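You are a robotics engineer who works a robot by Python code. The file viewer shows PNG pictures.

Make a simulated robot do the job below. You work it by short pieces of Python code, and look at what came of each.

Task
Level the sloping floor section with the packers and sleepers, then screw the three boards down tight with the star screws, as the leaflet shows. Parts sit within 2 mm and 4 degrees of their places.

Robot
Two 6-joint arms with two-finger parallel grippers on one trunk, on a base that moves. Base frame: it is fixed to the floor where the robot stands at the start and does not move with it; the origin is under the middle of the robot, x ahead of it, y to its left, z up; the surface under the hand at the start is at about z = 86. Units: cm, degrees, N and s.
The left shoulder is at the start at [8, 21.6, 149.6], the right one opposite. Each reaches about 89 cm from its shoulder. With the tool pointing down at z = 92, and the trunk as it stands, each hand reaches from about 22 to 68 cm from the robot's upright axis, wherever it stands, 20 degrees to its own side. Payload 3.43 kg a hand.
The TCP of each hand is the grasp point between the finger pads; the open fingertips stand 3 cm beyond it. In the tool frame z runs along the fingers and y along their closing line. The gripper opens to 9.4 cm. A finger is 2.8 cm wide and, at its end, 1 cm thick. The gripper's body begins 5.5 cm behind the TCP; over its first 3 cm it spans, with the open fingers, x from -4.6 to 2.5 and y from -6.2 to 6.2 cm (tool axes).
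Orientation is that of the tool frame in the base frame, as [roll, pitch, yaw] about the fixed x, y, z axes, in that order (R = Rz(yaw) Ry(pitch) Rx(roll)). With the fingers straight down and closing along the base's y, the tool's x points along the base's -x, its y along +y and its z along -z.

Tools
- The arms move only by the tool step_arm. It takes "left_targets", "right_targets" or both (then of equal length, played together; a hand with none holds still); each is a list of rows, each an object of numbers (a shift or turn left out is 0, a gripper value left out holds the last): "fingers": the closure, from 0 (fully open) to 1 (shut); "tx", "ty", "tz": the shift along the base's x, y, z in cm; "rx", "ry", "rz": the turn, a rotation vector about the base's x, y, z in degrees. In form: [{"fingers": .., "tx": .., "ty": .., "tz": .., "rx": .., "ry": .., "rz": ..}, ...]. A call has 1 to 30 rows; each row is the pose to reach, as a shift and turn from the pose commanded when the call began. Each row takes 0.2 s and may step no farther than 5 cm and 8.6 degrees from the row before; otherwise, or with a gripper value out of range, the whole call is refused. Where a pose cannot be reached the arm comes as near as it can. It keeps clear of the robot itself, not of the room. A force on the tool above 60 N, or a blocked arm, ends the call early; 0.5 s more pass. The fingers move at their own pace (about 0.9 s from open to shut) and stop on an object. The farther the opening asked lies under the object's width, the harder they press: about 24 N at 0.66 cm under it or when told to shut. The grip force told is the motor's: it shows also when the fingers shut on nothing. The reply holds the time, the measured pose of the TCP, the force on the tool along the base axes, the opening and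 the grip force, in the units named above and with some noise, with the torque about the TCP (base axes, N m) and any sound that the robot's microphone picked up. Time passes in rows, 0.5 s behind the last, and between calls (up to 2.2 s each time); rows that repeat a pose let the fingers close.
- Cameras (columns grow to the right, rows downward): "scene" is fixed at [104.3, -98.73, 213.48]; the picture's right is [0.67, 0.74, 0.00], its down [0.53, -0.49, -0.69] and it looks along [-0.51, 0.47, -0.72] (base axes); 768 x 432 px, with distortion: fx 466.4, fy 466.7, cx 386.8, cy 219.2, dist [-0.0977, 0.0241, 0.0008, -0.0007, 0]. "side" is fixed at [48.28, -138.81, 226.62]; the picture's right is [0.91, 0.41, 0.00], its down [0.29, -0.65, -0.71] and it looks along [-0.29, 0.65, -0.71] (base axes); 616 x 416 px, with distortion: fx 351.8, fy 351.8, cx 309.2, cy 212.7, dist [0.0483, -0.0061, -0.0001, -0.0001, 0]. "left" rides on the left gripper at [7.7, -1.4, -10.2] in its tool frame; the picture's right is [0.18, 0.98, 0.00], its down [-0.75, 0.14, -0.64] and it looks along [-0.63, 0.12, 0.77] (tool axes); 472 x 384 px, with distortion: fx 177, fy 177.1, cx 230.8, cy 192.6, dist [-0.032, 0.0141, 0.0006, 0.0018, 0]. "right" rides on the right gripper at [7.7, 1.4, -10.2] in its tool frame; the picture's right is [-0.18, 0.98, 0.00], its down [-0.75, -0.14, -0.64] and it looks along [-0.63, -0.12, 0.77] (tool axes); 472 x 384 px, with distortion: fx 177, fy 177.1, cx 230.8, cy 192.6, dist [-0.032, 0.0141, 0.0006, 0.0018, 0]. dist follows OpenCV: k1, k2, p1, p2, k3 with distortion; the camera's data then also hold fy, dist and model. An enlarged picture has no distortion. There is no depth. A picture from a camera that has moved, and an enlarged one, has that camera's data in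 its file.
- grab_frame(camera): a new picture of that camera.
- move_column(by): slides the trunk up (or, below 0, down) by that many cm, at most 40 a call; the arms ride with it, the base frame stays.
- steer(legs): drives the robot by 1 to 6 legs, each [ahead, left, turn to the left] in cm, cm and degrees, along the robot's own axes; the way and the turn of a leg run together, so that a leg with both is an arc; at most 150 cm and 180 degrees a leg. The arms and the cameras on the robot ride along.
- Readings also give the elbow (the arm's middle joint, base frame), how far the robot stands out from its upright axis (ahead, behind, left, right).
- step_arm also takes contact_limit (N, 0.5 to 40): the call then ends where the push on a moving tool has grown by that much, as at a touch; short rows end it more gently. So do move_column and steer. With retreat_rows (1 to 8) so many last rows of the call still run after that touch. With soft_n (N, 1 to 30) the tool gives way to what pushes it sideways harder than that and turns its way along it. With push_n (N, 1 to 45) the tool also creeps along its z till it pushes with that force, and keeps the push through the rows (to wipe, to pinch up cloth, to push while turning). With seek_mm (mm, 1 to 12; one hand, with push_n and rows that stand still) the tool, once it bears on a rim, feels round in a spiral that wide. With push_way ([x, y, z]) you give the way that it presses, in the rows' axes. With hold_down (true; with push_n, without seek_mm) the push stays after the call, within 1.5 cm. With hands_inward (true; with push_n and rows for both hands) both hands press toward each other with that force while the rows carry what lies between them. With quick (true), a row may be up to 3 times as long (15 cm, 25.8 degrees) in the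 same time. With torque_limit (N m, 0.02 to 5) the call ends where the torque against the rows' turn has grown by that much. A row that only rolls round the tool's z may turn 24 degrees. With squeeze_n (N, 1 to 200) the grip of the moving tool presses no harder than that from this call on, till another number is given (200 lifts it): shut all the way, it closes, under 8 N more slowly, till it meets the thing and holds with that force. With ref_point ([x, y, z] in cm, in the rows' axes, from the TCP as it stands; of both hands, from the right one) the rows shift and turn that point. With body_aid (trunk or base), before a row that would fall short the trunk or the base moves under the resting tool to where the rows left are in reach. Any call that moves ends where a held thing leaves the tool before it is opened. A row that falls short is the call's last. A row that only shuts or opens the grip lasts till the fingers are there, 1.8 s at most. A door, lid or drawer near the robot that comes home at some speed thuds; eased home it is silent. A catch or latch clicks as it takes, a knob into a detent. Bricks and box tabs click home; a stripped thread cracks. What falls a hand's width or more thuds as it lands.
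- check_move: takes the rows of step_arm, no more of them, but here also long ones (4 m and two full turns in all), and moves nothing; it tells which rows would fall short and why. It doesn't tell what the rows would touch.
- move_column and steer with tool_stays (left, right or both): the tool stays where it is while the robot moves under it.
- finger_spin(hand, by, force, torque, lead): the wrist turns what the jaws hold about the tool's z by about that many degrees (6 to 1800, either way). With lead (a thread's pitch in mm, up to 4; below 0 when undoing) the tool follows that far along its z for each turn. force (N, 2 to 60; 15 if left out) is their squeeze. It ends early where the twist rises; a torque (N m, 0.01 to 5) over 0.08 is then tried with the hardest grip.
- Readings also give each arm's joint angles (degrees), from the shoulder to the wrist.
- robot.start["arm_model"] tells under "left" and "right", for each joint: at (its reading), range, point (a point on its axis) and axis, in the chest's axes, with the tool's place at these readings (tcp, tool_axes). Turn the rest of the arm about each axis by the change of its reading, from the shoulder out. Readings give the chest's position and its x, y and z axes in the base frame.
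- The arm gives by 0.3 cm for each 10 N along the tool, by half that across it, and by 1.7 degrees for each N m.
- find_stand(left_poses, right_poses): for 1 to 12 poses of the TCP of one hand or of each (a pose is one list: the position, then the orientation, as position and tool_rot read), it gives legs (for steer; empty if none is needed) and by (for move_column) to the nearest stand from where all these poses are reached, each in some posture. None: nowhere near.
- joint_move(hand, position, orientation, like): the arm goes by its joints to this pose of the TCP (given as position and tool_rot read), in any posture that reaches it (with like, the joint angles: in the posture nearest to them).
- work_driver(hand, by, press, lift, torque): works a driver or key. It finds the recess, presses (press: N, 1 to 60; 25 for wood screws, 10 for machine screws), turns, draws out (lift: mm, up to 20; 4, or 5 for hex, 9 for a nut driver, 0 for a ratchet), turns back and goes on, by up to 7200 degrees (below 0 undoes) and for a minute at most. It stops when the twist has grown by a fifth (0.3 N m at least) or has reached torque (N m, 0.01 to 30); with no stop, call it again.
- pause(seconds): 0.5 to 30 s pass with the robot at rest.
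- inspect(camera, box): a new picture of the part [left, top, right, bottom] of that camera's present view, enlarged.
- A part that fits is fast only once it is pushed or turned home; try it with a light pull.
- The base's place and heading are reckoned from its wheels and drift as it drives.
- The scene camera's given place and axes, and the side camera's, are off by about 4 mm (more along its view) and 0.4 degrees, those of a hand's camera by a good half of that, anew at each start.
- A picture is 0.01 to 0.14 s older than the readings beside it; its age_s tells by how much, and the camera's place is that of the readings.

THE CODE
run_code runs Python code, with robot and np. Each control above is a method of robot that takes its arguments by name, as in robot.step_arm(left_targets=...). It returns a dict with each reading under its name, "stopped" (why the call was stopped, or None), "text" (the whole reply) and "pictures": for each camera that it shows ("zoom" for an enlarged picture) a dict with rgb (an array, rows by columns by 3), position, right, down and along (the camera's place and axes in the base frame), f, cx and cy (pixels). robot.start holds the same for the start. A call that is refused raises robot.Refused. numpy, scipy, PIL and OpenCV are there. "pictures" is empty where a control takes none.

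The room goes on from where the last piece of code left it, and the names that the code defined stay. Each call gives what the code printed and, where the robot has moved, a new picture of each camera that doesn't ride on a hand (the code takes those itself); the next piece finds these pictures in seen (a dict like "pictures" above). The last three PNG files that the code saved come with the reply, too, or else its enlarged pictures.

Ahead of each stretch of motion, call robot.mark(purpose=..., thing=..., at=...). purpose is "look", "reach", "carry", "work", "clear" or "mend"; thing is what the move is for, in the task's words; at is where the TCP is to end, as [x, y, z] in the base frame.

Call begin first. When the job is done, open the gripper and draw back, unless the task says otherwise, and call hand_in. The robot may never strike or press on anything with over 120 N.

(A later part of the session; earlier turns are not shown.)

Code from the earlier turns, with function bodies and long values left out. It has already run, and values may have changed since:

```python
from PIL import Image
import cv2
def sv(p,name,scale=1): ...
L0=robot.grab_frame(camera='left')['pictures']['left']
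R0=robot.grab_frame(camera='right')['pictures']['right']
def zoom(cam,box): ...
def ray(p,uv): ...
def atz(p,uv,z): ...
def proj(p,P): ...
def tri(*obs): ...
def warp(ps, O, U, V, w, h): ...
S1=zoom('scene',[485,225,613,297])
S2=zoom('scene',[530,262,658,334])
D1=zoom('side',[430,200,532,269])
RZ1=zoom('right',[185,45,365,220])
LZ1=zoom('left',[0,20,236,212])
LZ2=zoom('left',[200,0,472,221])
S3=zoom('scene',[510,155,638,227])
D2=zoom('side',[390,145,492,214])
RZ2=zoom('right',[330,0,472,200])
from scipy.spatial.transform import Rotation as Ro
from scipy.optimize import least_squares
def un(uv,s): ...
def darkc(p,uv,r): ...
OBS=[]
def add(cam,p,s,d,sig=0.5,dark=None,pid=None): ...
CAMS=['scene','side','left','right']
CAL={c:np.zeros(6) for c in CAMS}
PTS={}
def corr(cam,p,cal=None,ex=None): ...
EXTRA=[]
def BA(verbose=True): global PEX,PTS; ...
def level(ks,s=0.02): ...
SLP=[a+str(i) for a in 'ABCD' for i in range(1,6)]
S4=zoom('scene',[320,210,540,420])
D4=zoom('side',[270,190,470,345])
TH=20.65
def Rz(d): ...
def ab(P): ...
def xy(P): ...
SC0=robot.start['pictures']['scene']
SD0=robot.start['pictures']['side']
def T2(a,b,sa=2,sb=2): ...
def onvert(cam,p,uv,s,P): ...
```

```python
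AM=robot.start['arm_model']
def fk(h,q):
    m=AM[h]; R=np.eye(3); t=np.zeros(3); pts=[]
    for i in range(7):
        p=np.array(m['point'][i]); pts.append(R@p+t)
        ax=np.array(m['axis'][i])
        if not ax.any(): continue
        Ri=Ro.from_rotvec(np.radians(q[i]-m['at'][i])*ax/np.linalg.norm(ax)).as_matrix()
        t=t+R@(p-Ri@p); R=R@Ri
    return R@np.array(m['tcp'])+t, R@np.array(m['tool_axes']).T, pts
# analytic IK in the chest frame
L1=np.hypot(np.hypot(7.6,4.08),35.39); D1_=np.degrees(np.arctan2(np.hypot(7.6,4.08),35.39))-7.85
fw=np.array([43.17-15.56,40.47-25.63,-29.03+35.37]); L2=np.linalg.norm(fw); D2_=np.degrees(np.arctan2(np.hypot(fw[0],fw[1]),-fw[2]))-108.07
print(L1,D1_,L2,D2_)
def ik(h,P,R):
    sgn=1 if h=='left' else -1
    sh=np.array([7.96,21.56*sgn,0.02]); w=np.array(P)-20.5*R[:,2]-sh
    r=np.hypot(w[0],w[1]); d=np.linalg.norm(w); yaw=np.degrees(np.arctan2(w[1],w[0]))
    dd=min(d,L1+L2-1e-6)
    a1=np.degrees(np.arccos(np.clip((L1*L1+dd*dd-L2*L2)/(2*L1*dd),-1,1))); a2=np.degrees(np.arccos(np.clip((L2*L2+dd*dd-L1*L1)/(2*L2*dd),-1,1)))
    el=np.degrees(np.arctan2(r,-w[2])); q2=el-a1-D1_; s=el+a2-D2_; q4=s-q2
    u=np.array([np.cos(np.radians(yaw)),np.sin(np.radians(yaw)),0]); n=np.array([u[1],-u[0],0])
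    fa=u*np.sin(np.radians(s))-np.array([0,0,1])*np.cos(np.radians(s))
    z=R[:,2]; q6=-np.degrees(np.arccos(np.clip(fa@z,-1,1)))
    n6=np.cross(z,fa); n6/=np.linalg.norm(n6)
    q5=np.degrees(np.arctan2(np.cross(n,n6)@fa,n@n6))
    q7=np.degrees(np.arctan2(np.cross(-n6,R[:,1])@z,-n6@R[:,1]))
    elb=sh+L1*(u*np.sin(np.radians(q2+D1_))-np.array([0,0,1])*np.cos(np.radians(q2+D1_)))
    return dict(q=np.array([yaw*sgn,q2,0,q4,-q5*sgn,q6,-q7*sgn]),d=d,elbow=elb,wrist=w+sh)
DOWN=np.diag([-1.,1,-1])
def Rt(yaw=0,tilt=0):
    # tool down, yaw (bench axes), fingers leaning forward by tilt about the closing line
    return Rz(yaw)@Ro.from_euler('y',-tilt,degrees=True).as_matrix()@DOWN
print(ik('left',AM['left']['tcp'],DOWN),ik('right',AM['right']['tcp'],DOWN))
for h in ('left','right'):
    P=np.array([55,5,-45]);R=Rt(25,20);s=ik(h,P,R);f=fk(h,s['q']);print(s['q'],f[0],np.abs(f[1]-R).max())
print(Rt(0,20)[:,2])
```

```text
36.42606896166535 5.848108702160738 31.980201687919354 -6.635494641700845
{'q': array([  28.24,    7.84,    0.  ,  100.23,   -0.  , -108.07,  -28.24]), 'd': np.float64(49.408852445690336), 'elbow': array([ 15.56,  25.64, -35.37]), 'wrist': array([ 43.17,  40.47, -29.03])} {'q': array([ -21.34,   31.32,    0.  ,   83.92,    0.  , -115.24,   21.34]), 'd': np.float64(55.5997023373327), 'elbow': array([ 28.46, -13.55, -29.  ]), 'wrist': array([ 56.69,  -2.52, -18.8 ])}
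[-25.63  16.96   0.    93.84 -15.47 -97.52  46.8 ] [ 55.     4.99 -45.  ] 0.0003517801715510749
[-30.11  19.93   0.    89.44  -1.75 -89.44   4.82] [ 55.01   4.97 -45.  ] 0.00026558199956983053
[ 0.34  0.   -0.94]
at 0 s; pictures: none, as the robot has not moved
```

```python
print(ab(atz(corr('side',D4),un((1030,387),2),86.0)),ab(atz(corr('side',D4),un((836,193),2),86.0)),ab(atz(corr('side',D4),un((962,322),2),86.0)),ab(atz(corr('side',D4),un((806,40),2),86.0)))
print(ab(atz(corr('side',D4),un((724,615),2),0.5)),ab(atz(corr('side',D4),un((858,792),2),0.5)),ab(atz(corr('side',D4),un((668,160),2),0.5)))
from scipy.spatial import ConvexHull
an=np.radians(np.arange(0,360,5))
BO=np.concatenate([np.stack([19.4*np.cos(c)+13.8*np.cos(an),19.4*np.sin(c)+13.8*np.sin(an)],1) for c in np.radians([60,180,-60])]+[np.stack([26*np.cos(an),26*np.sin(an)],1)])
BO=BO[ConvexHull(BO).vertices]
BO=np.concatenate([np.linspace(BO[i],BO[(i+1)%len(BO)],4)[:-1] for i in range(len(BO))])
POLY=np.array([(43.2,80),(43.2,-12),(52.8,-29),(52.8,-35.5),(57,-38),(100,-38)])
def clear(a0,b0,psi):
    Q=BO@Rz(psi)[:2,:2].T+[a0,b0]; best=1e9
    for p,q in zip(POLY[:-1],POLY[1:]):
        t=np.clip((Q-p)@(q-p)/((q-p)@(q-p)),0,1); best=min(best,np.linalg.norm(Q-p-t[:,None]*(q-p),axis=1).min())
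    if (cv2.pointPolygonTest(np.vstack([POLY,[(100,80)]]).astype(np.float32),tuple(map(float,Q[np.argmax(Q[:,0])])),False)>0): return -best
    return best
def ikb(h,st,P,R):
    a0,b0,psi,tz=st; M=Rz(psi)
    return ik(h,(np.array(P)-[a0,b0,149.57+tz])@M,M.T@R)
for psi in (0,15,30,45,60,75,90):
    row=[]
    for b0 in (10,0,-10,-20,-30):
        a0=0
        while clear(a0+.5,b0,psi)>3 and a0<40: a0+=.5
        sh=np.array([a0,b0])+Rz(psi)[:2,:2]@[7.96,-21.56]
        row.append('b0=%d a0=%.1f sh=(%.1f,%.1f)'%(b0,a0,*sh))
    print(psi,row)
```

```text
[ 57.58 -36.52  86.  ] [ 43.49 -12.79  86.  ] [ 52.87 -29.08  86.  ] [43.65 10.17 86.  ]
[45.7  -9.68  0.5 ] [ 59.63 -33.81   0.5 ] [45.6  75.09  0.5 ]
0 ['b0=10 a0=14.0 sh=(22.0,-11.6)', 'b0=0 a0=14.0 sh=(22.0,-21.6)', 'b0=-10 a0=14.0 sh=(22.0,-31.6)', 'b0=-20 a0=15.0 sh=(23.0,-41.6)', 'b0=-30 a0=16.5 sh=(24.5,-51.6)']
15 ['b0=10 a0=12.5 sh=(25.8,-8.8)', 'b0=0 a0=12.5 sh=(25.8,-18.8)', 'b0=-10 a0=13.5 sh=(26.8,-28.8)', 'b0=-20 a0=15.0 sh=(28.3,-38.8)', 'b0=-30 a0=19.5 sh=(32.8,-48.8)']
30 ['b0=10 a0=9.5 sh=(27.2,-4.7)', 'b0=0 a0=9.5 sh=(27.2,-14.7)', 'b0=-10 a0=11.5 sh=(29.2,-24.7)', 'b0=-20 a0=15.5 sh=(33.2,-34.7)', 'b0=-30 a0=19.5 sh=(37.2,-44.7)']
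45 ['b0=10 a0=7.5 sh=(28.4,0.4)', 'b0=0 a0=7.5 sh=(28.4,-9.6)', 'b0=-10 a0=7.5 sh=(28.4,-19.6)', 'b0=-20 a0=12.5 sh=(33.4,-29.6)', 'b0=-30 a0=17.0 sh=(37.9,-39.6)']
60 ['b0=10 a0=6.5 sh=(29.2,6.1)', 'b0=0 a0=6.5 sh=(29.2,-3.9)', 'b0=-10 a0=6.5 sh=(29.2,-13.9)', 'b0=-20 a0=9.0 sh=(31.7,-23.9)', 'b0=-30 a0=14.5 sh=(37.2,-33.9)']
75 ['b0=10 a0=7.5 sh=(30.4,12.1)', 'b0=0 a0=7.5 sh=(30.4,2.1)', 'b0=-10 a0=7.5 sh=(30.4,-7.9)', 'b0=-20 a0=7.5 sh=(30.4,-17.9)', 'b0=-30 a0=12.0 sh=(34.9,-27.9)']
90 ['b0=10 a0=9.5 sh=(31.1,18.0)', 'b0=0 a0=9.5 sh=(31.1,8.0)', 'b0=-10 a0=9.5 sh=(31.1,-2.0)', 'b0=-20 a0=9.5 sh=(31.1,-12.0)', 'b0=-30 a0=11.5 sh=(33.1,-22.0)']
at 0 s; pictures: none, as the robot has not moved
```

```python
for i in range(4):
    r=robot.grab_frame(camera='right'); p=r['pictures']['right']; print(p['position'],np.round(p['along']*1e4),r.get('right_position'),r.get('right_tool_rot'))
print(r.keys(), r['text'])
PIN={'K1':(69.93,34.6),'K2':(69.93,24.62),'K3':(69.93,14.64),'K4':(69.93,4.66),'F1':(51.18,34.6),'F2':(51.18,24.62),'F3':(51.18,14.64),'F4':(51.18,4.66)}
def poses(t):
    o=[]
    for k in ['W','G2','U1','U2','Y','R2']: o.append((k,[*ab(PTS[k])[:2],89.8],Rt(0,t)))
    for k in ['R1','G1']: o.append((k,[*ab(PTS[k])[:2],89.8],Rt(90,t))); o.append((k+'up',[*ab(PTS[k])[:2],96],Rt(90,t)))
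    for k in ['K1','K4','F1','F4']:
        o.append((k,[*PIN[k],94.3],Rt(0,t))); o.append((k+'up',[*PIN[k],101],Rt(0,t)))
    o.append(('cross',[60,0,101.5],Rt(0,t)))
    return o
for st,t in [((9.5,-2,30,-9),25),((9.5,-1,30,-11),20),((11,1,22,-10),25)]:
    print(st,t,clear(*st[:3]))
    for k,P,R in poses(t):
        s=ikb('right',st,P,R); print('  ',k,s['q'].round(0),round(s['d'],1),'elbow z',round(s['elbow'][2]+149.6+st[3]))
```

```text
[ 48.89  -1.07 120.44] [ 6325. -1173. -7656.] None None
[ 48.89  -1.07 120.44] [ 6325. -1173. -7656.] None None
[ 48.89  -1.07 120.44] [ 6325. -1173. -7656.] None None
[ 48.89  -1.07 120.44] [ 6325. -1173. -7656.] None None
dict_keys(['stopped', 'text', 'taken', 'pictures']) taken
(9.5, -2, 30, -9) 25 3.099107166581895
   W [ 32.  -5.   0. 109.   1. -79.  -2.] 45.5 elbow z 104
   G2 [ 52.  12.   0.  90.   9. -78. -22.] 53.6 elbow z 106
   U1 [ 49.  24.   0.  72.   8. -72. -20.] 59.4 elbow z 109
   U2 [ 43.  44.   0.  36.   7. -56. -15.] 67.0 elbow z 117
   Y [ 37.  43.   0.  39.   4. -57.  -9.] 66.6 elbow z 117
   R2 [ 23.  40.   0.  44.  -4. -59.   9.] 65.9 elbow z 115
   R1 [ 36.  22.   0.  75.  25. -99. -93.] 58.6 elbow z 108
   R1up [  36.   23.    0.   84.   26. -108.  -88.] 55.4 elbow z 109
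   G1 [ 35.  40.   0.  45.  25. -87. -97.] 65.7 elbow z 115
   G1up [ 35.  38.   0.  59.  25. -98. -91.] 62.9 elbow z 114
   K1 [-26.  51.   0.  31. -22. -69.  62.] 67.5 elbow z 121
   K1up [-26.  49.   0.  48. -21. -83.  56.] 65.1 elbow z 119
   K4 [ -2.   9.   0. 102. -13. -89.  30.] 48.8 elbow z 105
   K4up [  -2.   12.    0.  110.  -13. -100.   27.] 45.4 elbow z 106
   F1 [-43.  31.   0.  69. -24. -92.  71.] 60.3 elbow z 111
   F1up [ -43.   32.    0.   78.  -24. -102.   66.] 57.5 elbow z 112
   F4 [-24. -13.   0. 125. -20. -96.  49.] 38.2 elbow z 104
   F4up [ -24.   -9.    0.  134.  -21. -109.   44.] 33.7 elbow z 104
   cross [  -5.   -3.    0.  130.  -14. -105.   28.] 35.8 elbow z 104
(9.5, -1, 30, -11) 20 3.099107166581895
   W [ 33.  -2.   0. 111.   1. -89.  -3.] 44.9 elbow z 102
   G2 [ 52.  15.   0.  90.   8. -86. -22.] 53.6 elbow z 105
   U1 [ 49.  27.   0.  71.   7. -80. -20.] 59.6 elbow z 108
   U2 [ 44.  49.   0.  32.   5. -62. -15.] 67.4 elbow z 118
   Y [ 38.  47.   0.  37.   3. -64.  -9.] 66.9 elbow z 116
   R2 [ 24.  43.   0.  43.  -2. -66.   7.] 66.0 elbow z 115
   R1 [  35.   22.    0.   80.   20. -103.  -91.] 57.1 elbow z 106
   R1up [  35.   24.    0.   88.   22. -112.  -87.] 54.1 elbow z 107
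   G1 [ 34.  39.   0.  52.  20. -92. -94.] 64.4 elbow z 113
   G1up [  34.   38.    0.   63.   20. -102.  -90.] 61.8 elbow z 113
   K1 [-25.  50.   0.  39. -17. -77.  57.] 66.6 elbow z 118
   K1up [-25.  49.   0.  52. -16. -89.  53.] 64.4 elbow z 118
   K4 [  0.  11.   0. 103. -10. -97.  27.] 48.1 elbow z 104
   K4up [   0.   15.    0.  110.  -10. -108.   25.] 45.0 elbow z 105
   F1 [-41.  30.   0.  74. -19. -98.  68.] 58.7 elbow z 109
   F1up [ -41.   33.    0.   82.  -20. -107.   64.] 56.2 elbow z 110
   F4 [ -20.  -11.    0.  128.  -16. -104.   45.] 36.5 elbow z 102
   F4up [ -20.   -6.    0.  137.  -17. -117.   40.] 32.2 elbow z 102
   cross [  -1.    1.    0.  131.  -11. -114.   25.] 35.1 elbow z 102
(11, 1, 22, -10) 25 3.120997967166076
   W [ 25.  -4.   0. 110.   1. -81.  -3.] 45.3 elbow z 103
   G2 [ 45.  13.   0.  89.   9. -79. -22.] 53.7 elbow z 105
   U1 [ 41.  25.   0.  71.   8. -73. -20.] 59.6 elbow z 108
   U2 [ 35.  47.   0.  33.   7. -56. -16.] 67.3 elbow z 117
   Y [ 30.  45.   0.  37.   4. -57.  -9.] 66.8 elbow z 116
   R2 [ 15.  42.   0.  43.  -3. -60.   8.] 66.0 elbow z 115
   R1 [  29.   23.    0.   74.   25. -100.  -93.] 58.7 elbow z 108
   R1up [  29.   24.    0.   84.   26. -109.  -88.] 55.7 elbow z 108
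   G1 [ 27.  41.   0.  43.  25. -88. -97.] 65.9 elbow z 115
   G1up [ 27.  40.   0.  57.  25. -99. -92.] 63.2 elbow z 114
   K1 [-33.  50.   0.  36. -21. -72.  60.] 67.0 elbow z 119
   K1up [-33.  48.   0.  51. -20. -85.  55.] 64.6 elbow z 118
   K4 [ -9.   9.   0. 102. -12. -90.  28.] 48.5 elbow z 104
   K4up [  -9.   13.    0.  110.  -13. -101.   26.] 45.2 elbow z 105
   F1 [-50.  30.   0.  72. -24. -93.  69.] 59.4 elbow z 110
   F1up [ -50.   32.    0.   81.  -24. -103.   65.] 56.7 elbow z 111
   F4 [-30. -13.   0. 127. -20. -97.  47.] 37.4 elbow z 103
   F4up [ -30.   -8.    0.  135.  -21. -110.   42.] 32.9 elbow z 103
   cross [ -11.   -2.    0.  130.  -14. -107.   26.] 35.4 elbow z 103
at 0 s; pictures: none, as the robot has not moved
```

```python
S5=zoom('scene',[470,180,560,240]); sv(S5,'a.png',2)
D5=zoom('side',[420,180,470,225]); sv(D5,'b.png',2)
RZ3=zoom('right',[280,125,390,235]); sv(RZ3,'c.png',2)
```

```text
at 0 s; pictures: a.png, b.png, c.png
```

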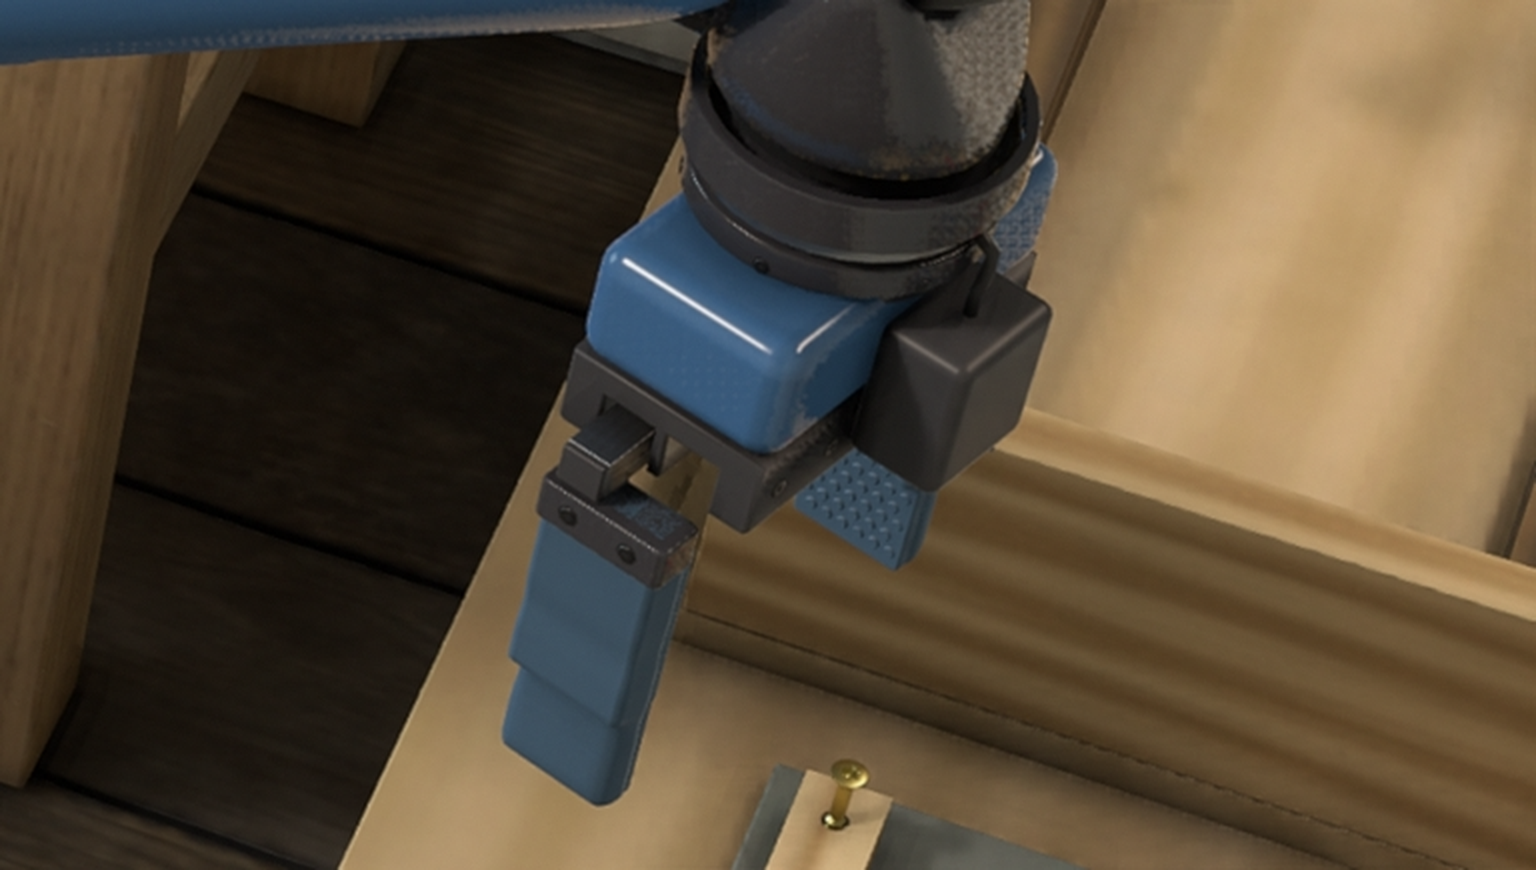

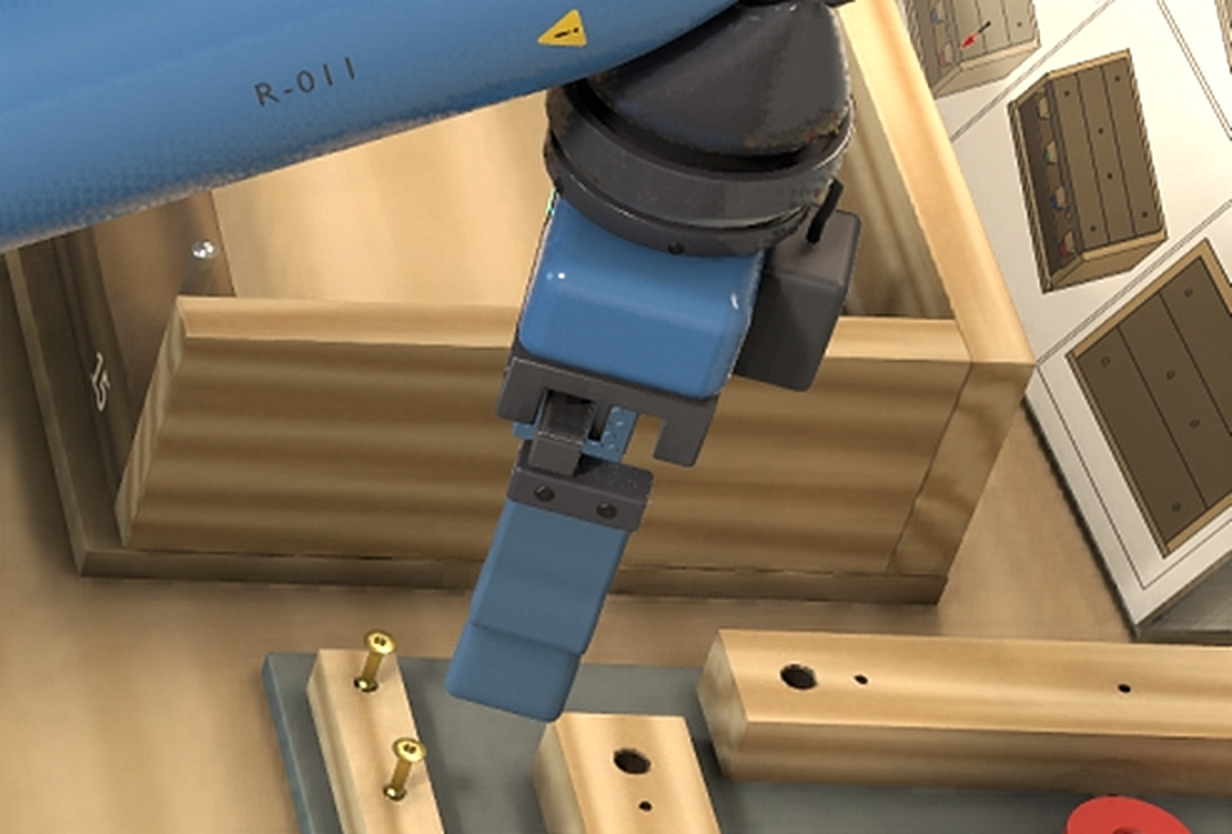

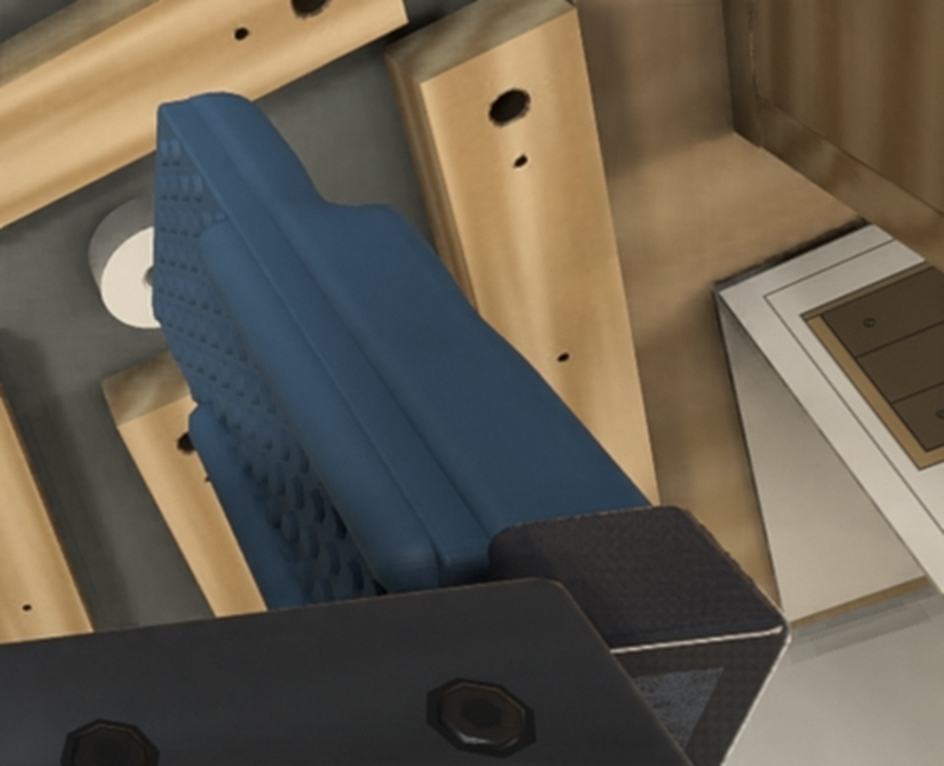

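```python
def rotm(e): return Ro.from_euler('xyz',e,degrees=True).as_matrix()
P0=np.array(robot.start['right_position']); R0m=rotm(robot.start['right_tool_rot'])
def intool(cam,p,uv,s,P,R,axis,val):
    o,d=ray(corr(cam,p),un(uv,s)); o=(o-P)@R; d=d@R
    return o+d*(val-o[axis])/d[axis]
for n,uv in dict(tip_in=(160,105),tip_out=(248,98),step_in=(325,203),step_out=(392,208),kink=(470,300),k2=(520,350),top_out=(650,505),rib0=(203,232),rib1=(385,585),blk=(690,510)).items():
    print(n,intool('right',RZ3,uv,2,P0,R0m,0,1.4))
for n,uv in dict(tip_in=(160,105),tip_far=(155,305),ribfar=(192,408),rib0=(203,232)).items():
    print(n,intool('right',RZ3,uv,2,P0,R0m,1,4.7))
for n,a,b in [('bolt1',(568,516),(543,493)),('bolt2',(627,553),(606,510)),('tipL',(505,742),(447,692)),('tipR',(606,804),(553,721)),('stepL',(510,656),(467,622)),('blk',(657,587),(633,529)),('body',(745,533),(692,466)),('motor',(932,491),(806,390))]:
    X,_,e=T2((S5,a),(D5,b)); print(n,(X-P0)@R0m,e)
print((np.array(R0['position'])-P0)@R0m, np.stack([R0['right'],R0['down'],R0['along']])@R0m)
# packer diameter
for k,p,a,b in [('W',S2,(160,72),(287,88)),('Y',S2,(1006,590),(1147,615)),('R2',S2,(1064,172),(1196,195))]:
    A=atz(corr('scene',p),un(a,2),PTS[k][2]);B=atz(corr('scene',p),un(b,2),PTS[k][2]);print(k,np.linalg.norm(A-B))
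def ortho(cam,p,a0,a1,b0,b1,z,ppc=40):
    # picture: up=+a, left=+b
    O=xy([a1,b1,z]); return warp([corr(cam,p)],O,xy([0,b0-b1,0]),xy([a0-a1,0,0]),int((b1-b0)*ppc),int((a1-a0)*ppc))
Image.fromarray(ortho('scene',S2,64,98,-37,-4,89.48,35)).save('a.png')
```

```text
tip_in [1.4  4.96 3.07]
tip_out [1.4  5.86 2.87]
step_in [1.4  5.83 0.4 ]
step_out [1.4  6.33 0.12]
kink [ 1.4   6.33 -1.49]
k2 [ 1.4   6.38 -2.24]
top_out [ 1.4   6.36 -4.07]
rib0 [1.4  4.64 0.24]
rib1 [ 1.4   4.5  -4.48]
blk [ 1.4   6.56 -4.16]
tip_in [1.87 4.7  2.1 ]
tip_far [-0.61  4.7   2.07]
ribfar [-0.92  4.7   0.46]
rib0 [1.29 4.7  0.42]
bolt1 [ 0.82 -6.15 -4.79] [0.0, 0.0]
bolt2 [-0.68 -6.15 -4.81] [0.02, 0.02]
tipL [ 1.37 -5.42  3.07] [0.01, 0.01]
tipR [-1.25 -5.33  3.07] [0.04, 0.04]
stepL [ 1.5  -5.87  0.17] [0.01, 0.01]
blk [-1.43 -5.98 -4.28] [0.0, 0.0]
body [-2.31 -4.59 -5.54] [0.02, 0.02]
motor [-4.43 -1.34 -6.09] [0.02, 0.02]
[  7.91   1.45 -10.21] [[-0.18  0.98 -0.  ]
 [-0.75 -0.14 -0.64]
 [-0.63 -0.12  0.77]]
W 3.724390831923924
Y 3.73705588380172
R2 3.699425170049962
at 0 s; pictures: a.png
```

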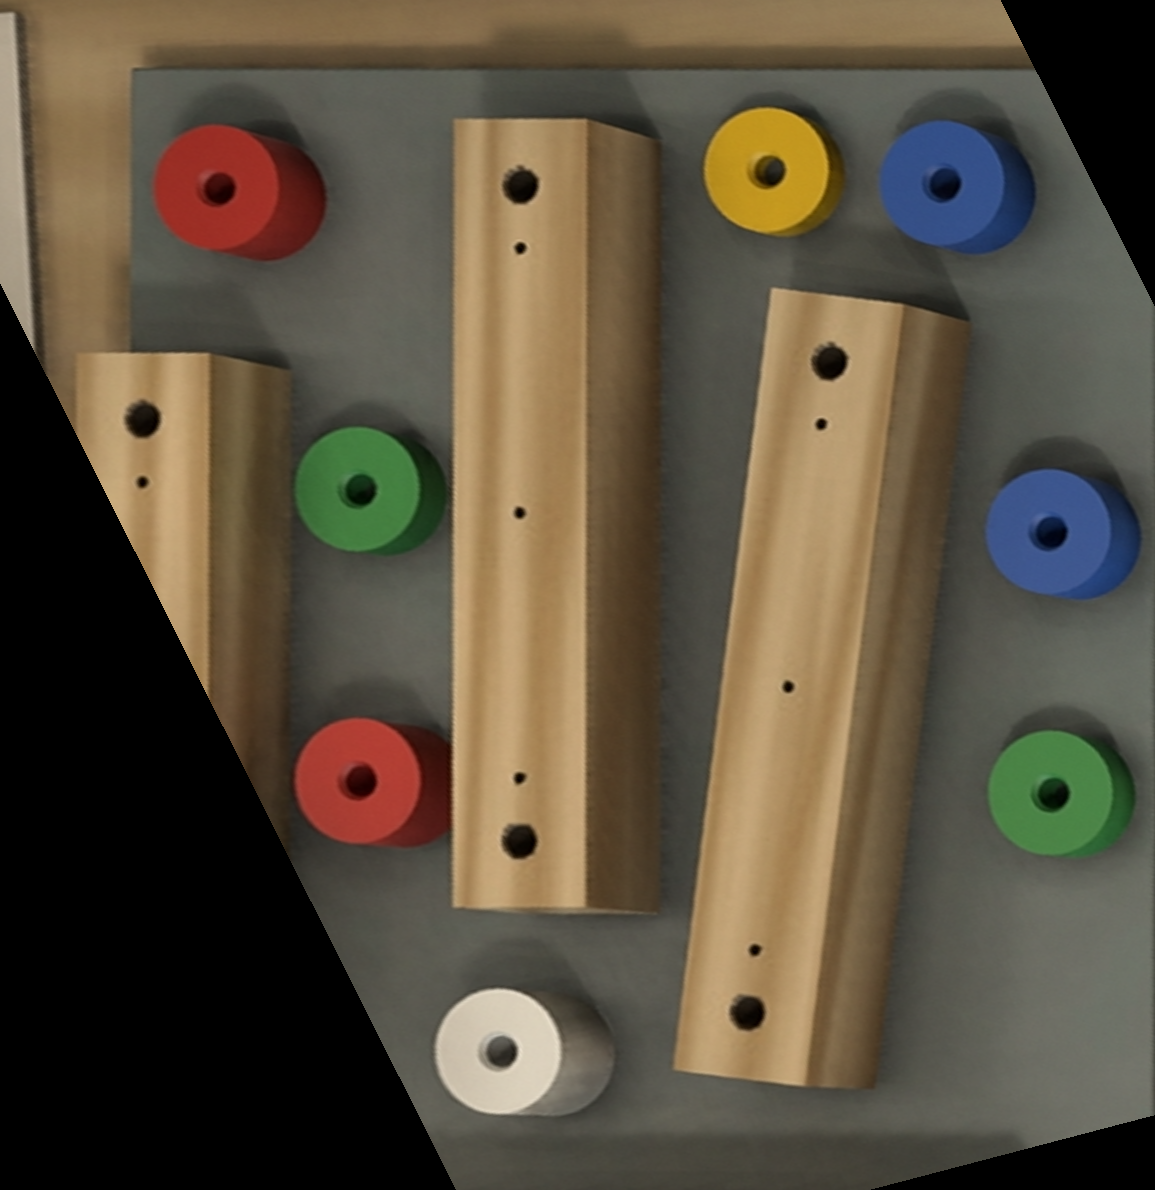

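```python
LAST=robot.start; LOG=[]
CMD={h:(np.array(LAST[h+'_position'],float),rotm(LAST[h+'_tool_rot'])) for h in ('left','right')}
FING={'left':0.0,'right':0.0}
STAND=np.zeros(3) # true = Rz(dth)@(rep-C0)+C0+(dx,dy)
C0=np.array([60.,25,0])
def to_true(P,R=None,s=None):
    s=STAND if s is None else s; M=Rz(s[2]); Q=M@(np.array(P)-C0)+C0+[s[0],s[1],0]
    return Q if R is None else (Q,M@R)
def to_rep(P,R):
    M=Rz(-STAND[2]); return M@(np.array(P)-C0-[STAND[0],STAND[1],0])+C0, M@R
def b2r(P,R): return to_rep(xy(P),Rz(TH)@R)
def r2b(P,R):
    P,R=to_true(P,R); return ab(P),Rz(-TH)@R
def meas(h): return np.array(LAST[h+'_position'],float),rotm(LAST[h+'_tool_rot'])
def W2F(w): return float(np.clip(1-w/9.4,0,1))
def rv(R): return np.degrees(Ro.from_matrix(R).as_rotvec())
def plan(h,wps,v=1.0,rnd=4.0,n=None):
    # wps: (P,R,fingers or None) in the reported frame; returns absolute rows
    P0,R0=CMD[h]; f=FING[h]; pts=[np.r_[P0,0,0,0,f]]
    for w in wps:
        f=f if w[2] is None else w[2]; pts.append(np.r_[w[0],rv(w[1]@R0.T),f])
    pts=np.array(pts); met=lambda d:np.maximum(np.maximum(np.linalg.norm(d[...,:3],axis=-1)/4.7,np.linalg.norm(d[...,3:6],axis=-1)/8.1),np.abs(d[...,6])/.3)
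    dense=[pts[0]]
    for i in range(1,len(pts)-1):
        a,b,c=pts[i-1:i+2]; ka=min(.5,rnd/4.7/max(met(b-a),1e-6)); kc=min(.5,rnd/4.7/max(met(c-b),1e-6))
        p=b+(a-b)*ka; q=b+(c-b)*kc
        for t in np.linspace(0,1,12): dense.append((1-t)**2*p+2*t*(1-t)*b+t*t*q)
    dense.append(pts[-1]); dense=np.array(dense)
    s=np.r_[0,np.cumsum(met(np.diff(dense,axis=0))+1e-9)]
    def prof(N): 
        k=np.arange(N); return np.minimum(1,np.minimum((k+1)/2.5,(N-k)/3.0))
    N=1
    while prof(N).sum()*v<s[-1]: N+=1
    if n: N=max(N,n)
    ss=np.cumsum(prof(N)); ss*=s[-1]/ss[-1]
    return np.stack([np.interp(ss,s,dense[:,j]) for j in range(7)],1)
def torows(A): return [dict(tx=float(a[0]),ty=float(a[1]),tz=float(a[2]),rx=float(a[3]),ry=float(a[4]),rz=float(a[5]),fingers=float(np.clip(a[6],0,1))) for a in A]
def show(r,hs=('left','right')):
    print('t',r.get('clock'),'stopped:',r['stopped'],'trunk',r.get('chest position'),[l for l in r['text'].split('\n') if not any(l.startswith(s) for s in ('left_','right_','clock','trunk travel','robot x','stands out','chest'))])
    for h in hs:
        P,R=r2b(*meas(h)); Pc,Rc=r2b(*CMD[h])
        print(' ',h,'ab',P,'err',P-Pc,rv(R@Rc.T),'F',np.array(r[h+'_ft_force'])@Rz(TH),'T',np.array(r[h+'_ft_torque'])@Rz(TH),'w',r[h+'_grip_width'],r[h+'_grip_force'],'q',np.round(r[h+'_joint angles']))
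def run(A,check=False,quiet=False,**kw):
    global LAST
    N=max(len(a) for a in A.values()); args={}
    for h in A:
        a=np.vstack([A[h]]+[A[h][-1:]]*(N-len(A[h]))); A[h]=a.copy(); a[:,:3]-=CMD[h][0]; args[h+'_targets']=torows(a)
    if check: r=robot.check_move(**args); print(N,'rows',r['text']); return r
    r=robot.step_arm(**args,**kw); LAST=r; LOG.append(r)
    for h in A:
        e=A[h][-1]; CMD[h]=(e[:3].copy(),Ro.from_rotvec(np.radians(e[3:6])).as_matrix()@CMD[h][1]); FING[h]=e[6]
        if r['stopped'] or 'push_n' in kw or 'soft_n' in kw: CMD[h]=meas(h)
    if not quiet: show(r,list(A))
    return r
def bw(wps): return [(*b2r(w[0],w[1]),None if len(w)<3 or w[2] is None else W2F(w[2])) for w in wps]
def go(h,wps,v=1.0,rnd=4.0,n=None,hold=0,**kw):
    a=plan(h,bw(wps),v,rnd,n); a=np.vstack([a]+[a[-1:]]*hold); return run({h:a},**kw)
def mark(purpose,thing,Pb): robot.mark(purpose=purpose,thing=thing,at=[round(float(x),1) for x in b2r(Pb,np.eye(3))[0]])
ST1=(10.5,0,25,-10); TILT=25
print(clear(*ST1[:3]))
def inrobot(st,P,R):
    M=Rz(st[2]); return (np.array(P)-[st[0],st[1],st[3]])@M, M.T@R
preW=(np.array([68.0,-17.6,99.0]),Rt(0,TILT))
Pr,Rr=inrobot(ST1,*preW); print(Pr)
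A={'left':plan('left',[(np.array([24,42,102.5]),Rt(52,0),None)],n=14),'right':plan('right',[(Pr,Rr,W2F(5.0))])}
run(dict(A),check=True)
```

```text
3.0084503407935586
[ 44.67 -40.25 109.  ]
14 rows right hand would fall short: row 2, 3 (row 2: joint 5 at its end (1 is at the shoulder); short by 3.5 cm and 3.0 degrees; another posture of the arm reaches the last pose; with body_aid the robot looks for a place from which the rows are in reach)
at 0 s; pictures: scene, side
```

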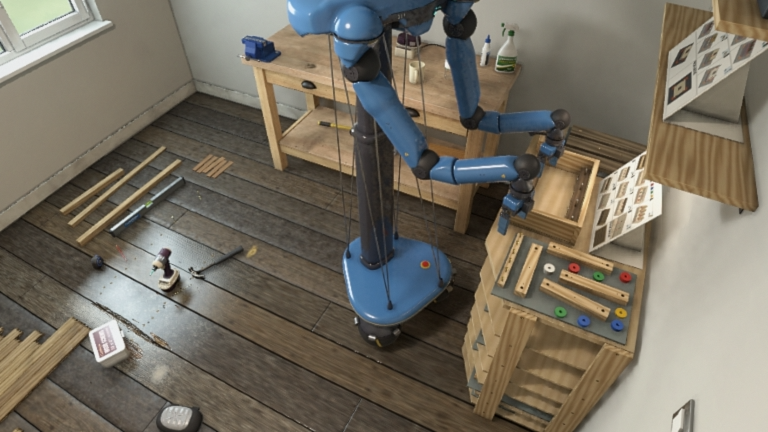

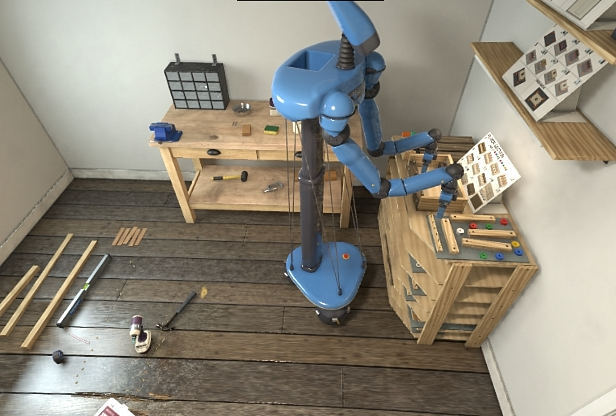

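```python
A={'left':plan('left',[(np.array([24,42,102.5]),Rt(52,0),None)],n=14),'right':plan('right',[(np.array([55.5,-11,109.3]),Rt(-3,14),W2F(7.5)),(Pr,Rr,W2F(5.0))])}
r=run(dict(A),check=True)
if 'short' not in r['text']:
    robot.mark(purpose='reach',thing='white packer',at=[round(float(x),1) for x in xy([68,-17.6,90.5])])
    r=run(A); print(r['text'])
    L1p=robot.grab_frame(camera='left')['pictures']['left']; sv(L1p,'a.png',2)
    zA=zoom('side',[380,115,480,180]); sv(zA,'b.png',2)
    zB=zoom('scene',[500,85,628,157]); sv(zB,'c.png',2)
```

```text
14 rows every row is in reach
t 3.5 stopped: None trunk [0.07, 0.02, 149.57] ["left joints allow a turn about the tool's z of: [170.0, -170.0]", "right joints allow a turn about the tool's z of: [170.0, -170.0]"]
  left ab [ 37.35  30.71 102.47] err [ 0.08 -0.13 -0.03] [ 0.02 -0.22 -0.2 ] F [-0.32  0.01  0.2 ] T [-0.02  0.03  0.02] w 9.38 0.0 q [  52.  -13.    0.  127.    0. -114.    0.]
  right ab [ 27.39 -53.06 108.8 ] err [-0.22  0.36 -0.2 ] [-0.08 -0.2  -0.16] F [-0.48 -0.14  1.  ] T [ 0.02 -0.03  0.01] w 5.0 0.1 q [ 28.  -0.   0. 123.   1. -98.  -2.]
clock: 3.5
left_position: [24.12, 41.91, 102.47]
left_tool_rot: [-179.9, 0.2, -128.2]
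left_ft_force: [-0.3, -0.1, 0.2]
left_ft_torque: [-0.03, 0.02, 0.02]
left_grip_width: 9.38
left_grip_force: 0.0
left_joint angles: [51.8, -13.2, 0.0, 127.1, 0.1, -113.7, 0.0]
left_elbow: [4.97, 17.7, 113.43]
right_position: [44.34, -39.99, 108.8]
right_tool_rot: [179.9, 25.2, 154.8]
right_ft_force: [-0.4, -0.3, 1.0]
right_ft_torque: [0.03, -0.02, 0.01]
right_grip_width: 5.0
right_grip_force: 0.1
right_joint angles: [27.5, -0.4, 0.0, 123.2, 1.1, -97.7, -2.0]
right_elbow: [11.43, -23.26, 113.38]
left joints allow a turn about the tool's z of: [170.0, -170.0]
right joints allow a turn about the tool's z of: [170.0, -170.0]
trunk travel left (down, up): [-82.7, 1.3]
robot x, y, heading: [-0.43, -0.19, 0.1]
stands out: [48.2, 33.2, 47.3, 44.4]
chest position: [0.07, 0.02, 149.57]
chest axes: [[1.0, 0.0, -0.0002], [0.0, 1.0, -0.0001], [0.0002, 0.0001, 1.0]]
at 3 s; pictures: scene, side, a.png, b.png, c.png
```

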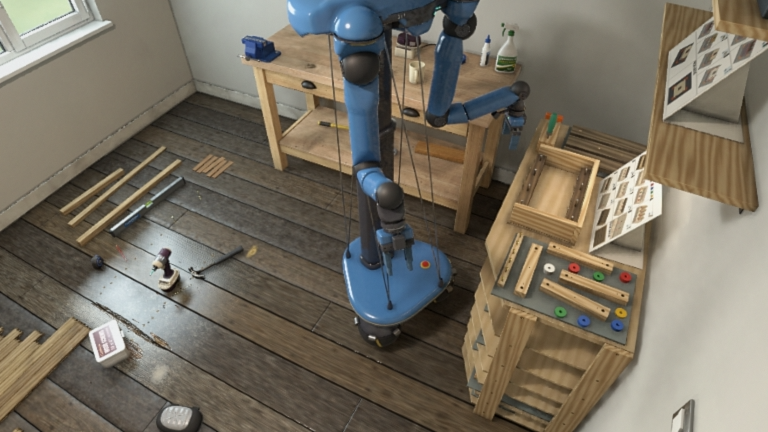

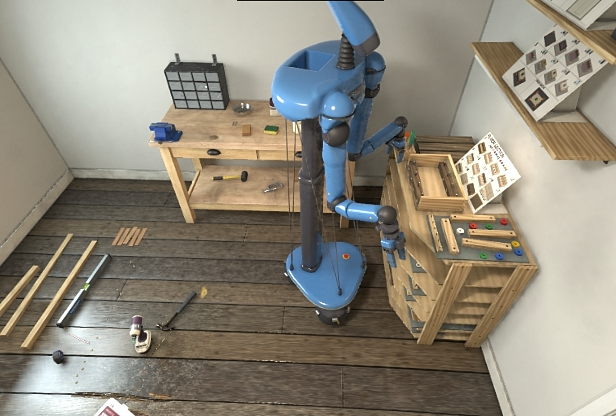

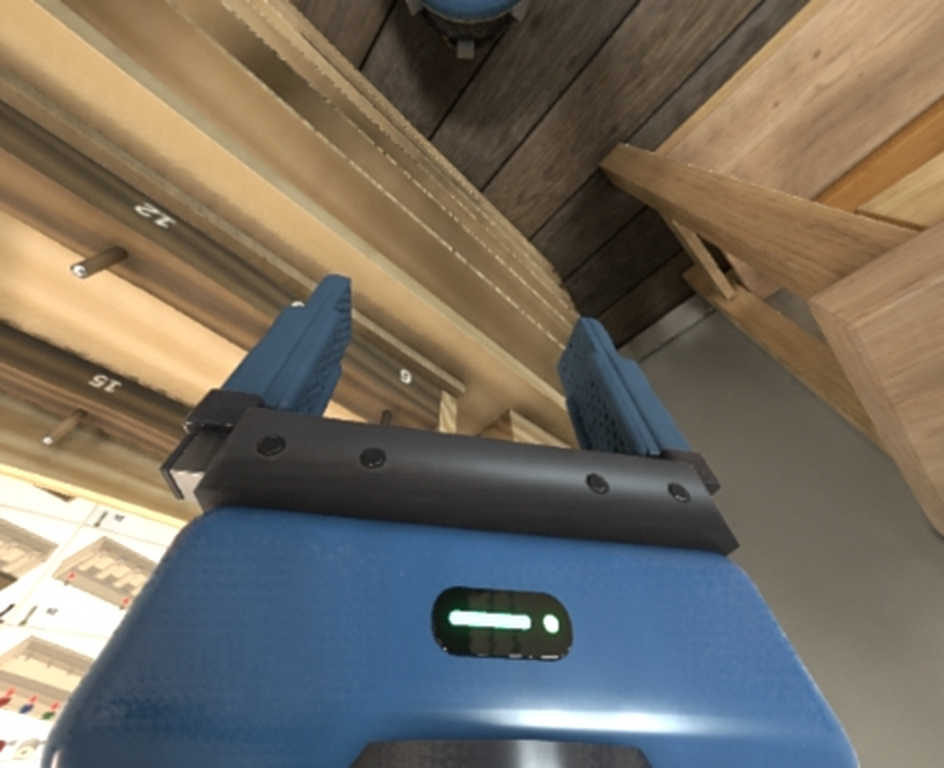

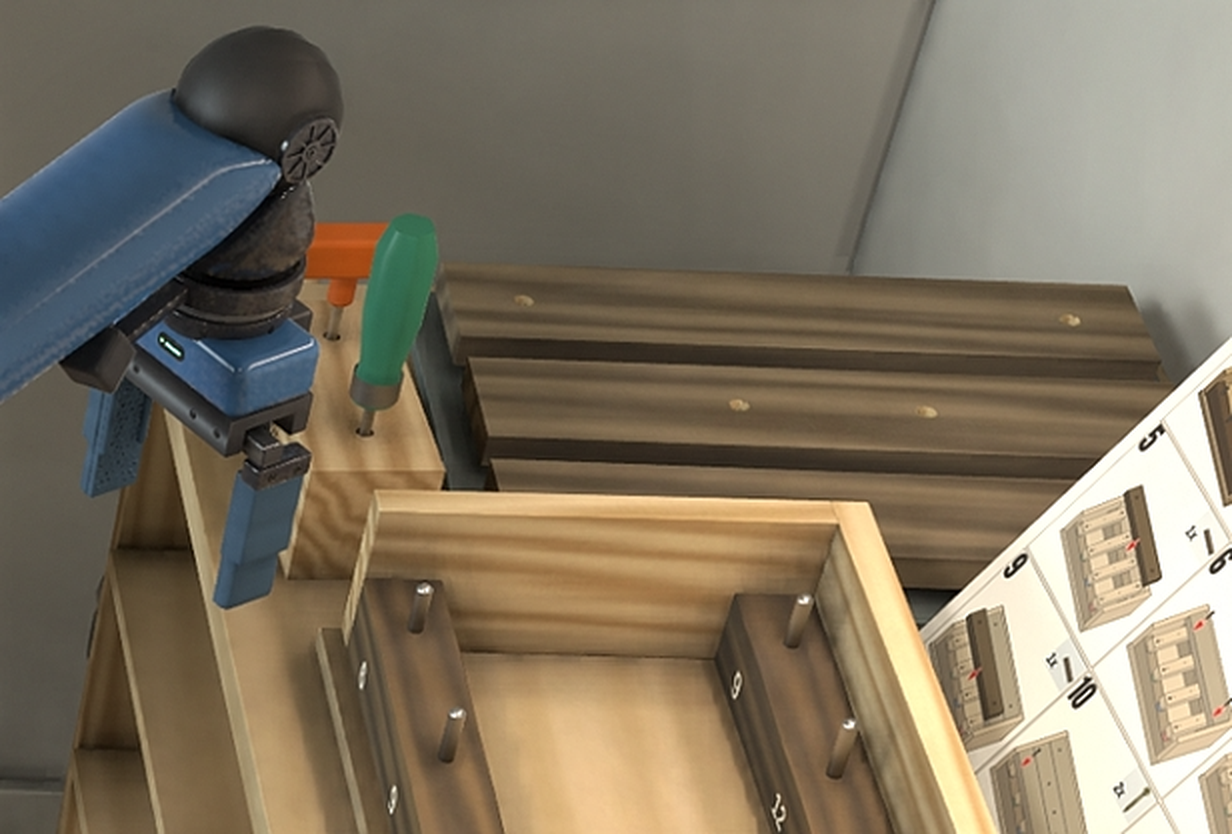

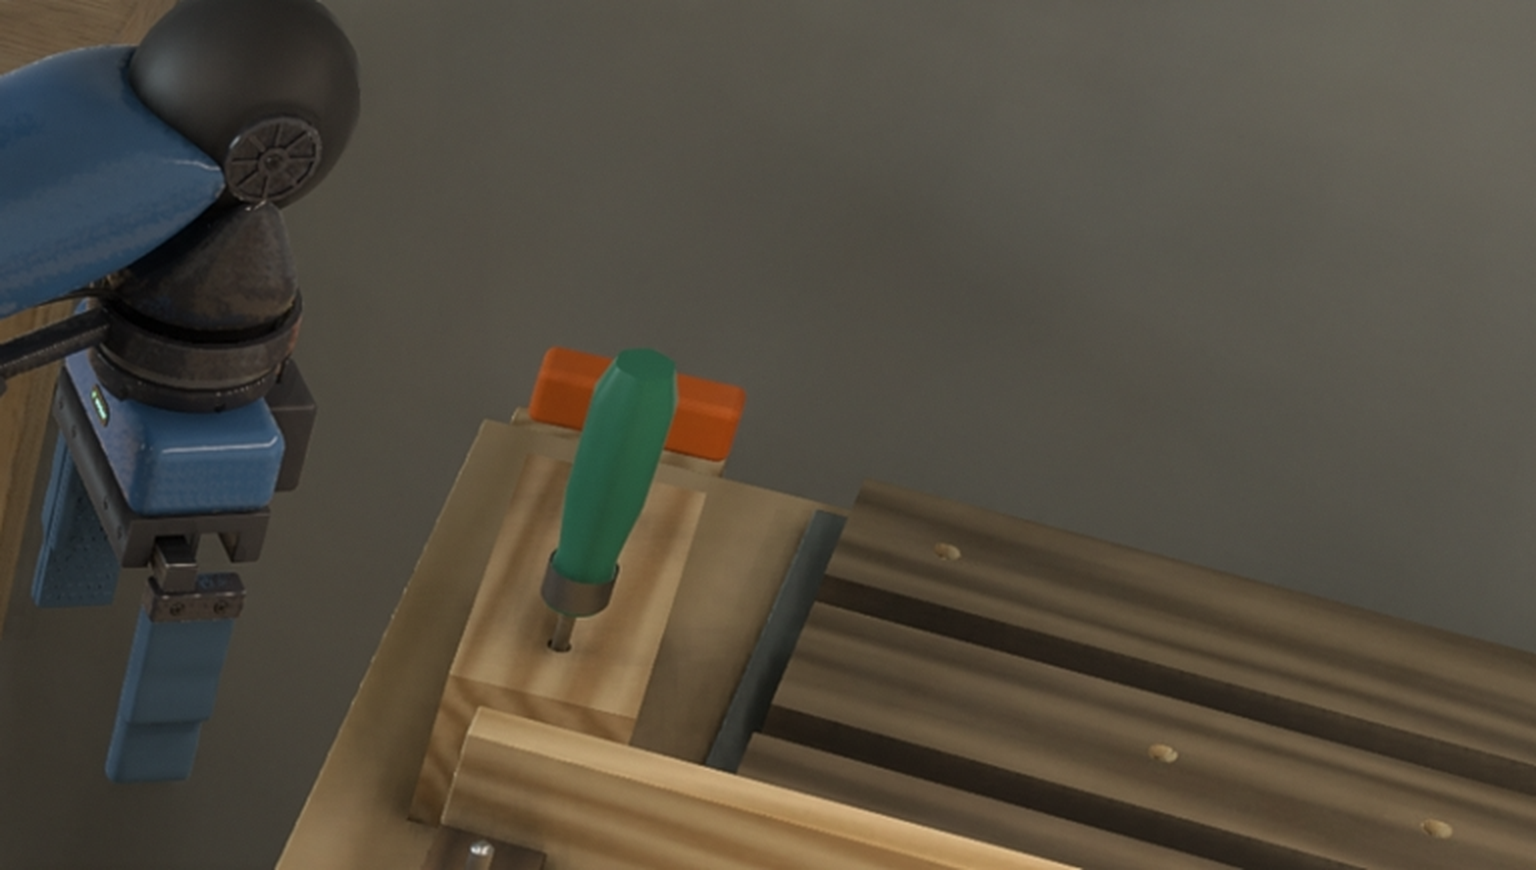

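```python
def camT(p):
    return np.array(p['position'],float),np.stack([p['right'],p['down'],p['along']],1).astype(float)
R1p=robot.grab_frame(camera='right')['pictures']['right']
for h,p,r in [('left',L0,robot.start),('left',L1p,LAST),('right',R0,robot.start),('right',R1p,LAST)]:
    P=np.array(r[h+'_position']);R=rotm(r[h+'_tool_rot']); c,M=camT(p)
    f=fk(h,r[h+'_joint angles']); 
    print(h,'cam in tool',(c-P)@R,rv(R.T@M),'fk-P',f[0]+r['chest position']-P,rv(f[1]@R.T),'cam in fk',(c-f[0]-r['chest position'])@f[1],rv(f[1].T@M))
S6=zoom('scene',[500,140,628,228]); sv(S6,'a.png',2)
D6=zoom('side',[385,145,487,214]); sv(D6,'b.png',2)
sv(R1p,'c.png',2)
```

```text
left cam in tool [  7.55  -1.64 -10.3 ] [-33.29 -27.67  75.9 ] fk-P [ 0.07 -0.06  0.11] [ 0.01 -0.02 -0.01] cam in fk [  7.62  -1.58 -10.19] [-33.27 -27.66  75.89]
left cam in tool [  7.77  -1.38 -10.21] [-33.36 -27.53  75.97] fk-P [-0.01  0.03 -0.02] [ 0.02 -0.01 -0.05] cam in fk [  7.79  -1.41 -10.23] [-33.35 -27.49  75.93]
right cam in tool [  7.91   1.45 -10.21] [-29.05 -34.85  96.12] fk-P [-0.1   0.03  0.01] [ 0.04 -0.01  0.  ] cam in fk [  7.81   1.43 -10.21] [-29.01 -34.87  96.1 ]
right cam in tool [  7.55   1.51 -10.2 ] [-29.   -34.89  95.96] fk-P [ 0.11 -0.08  0.06] [0.02 0.07 0.06] cam in fk [  7.71   1.55 -10.2 ] [-29.03 -34.98  96.  ]
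at 3 s; pictures: a.png, b.png, c.png
```

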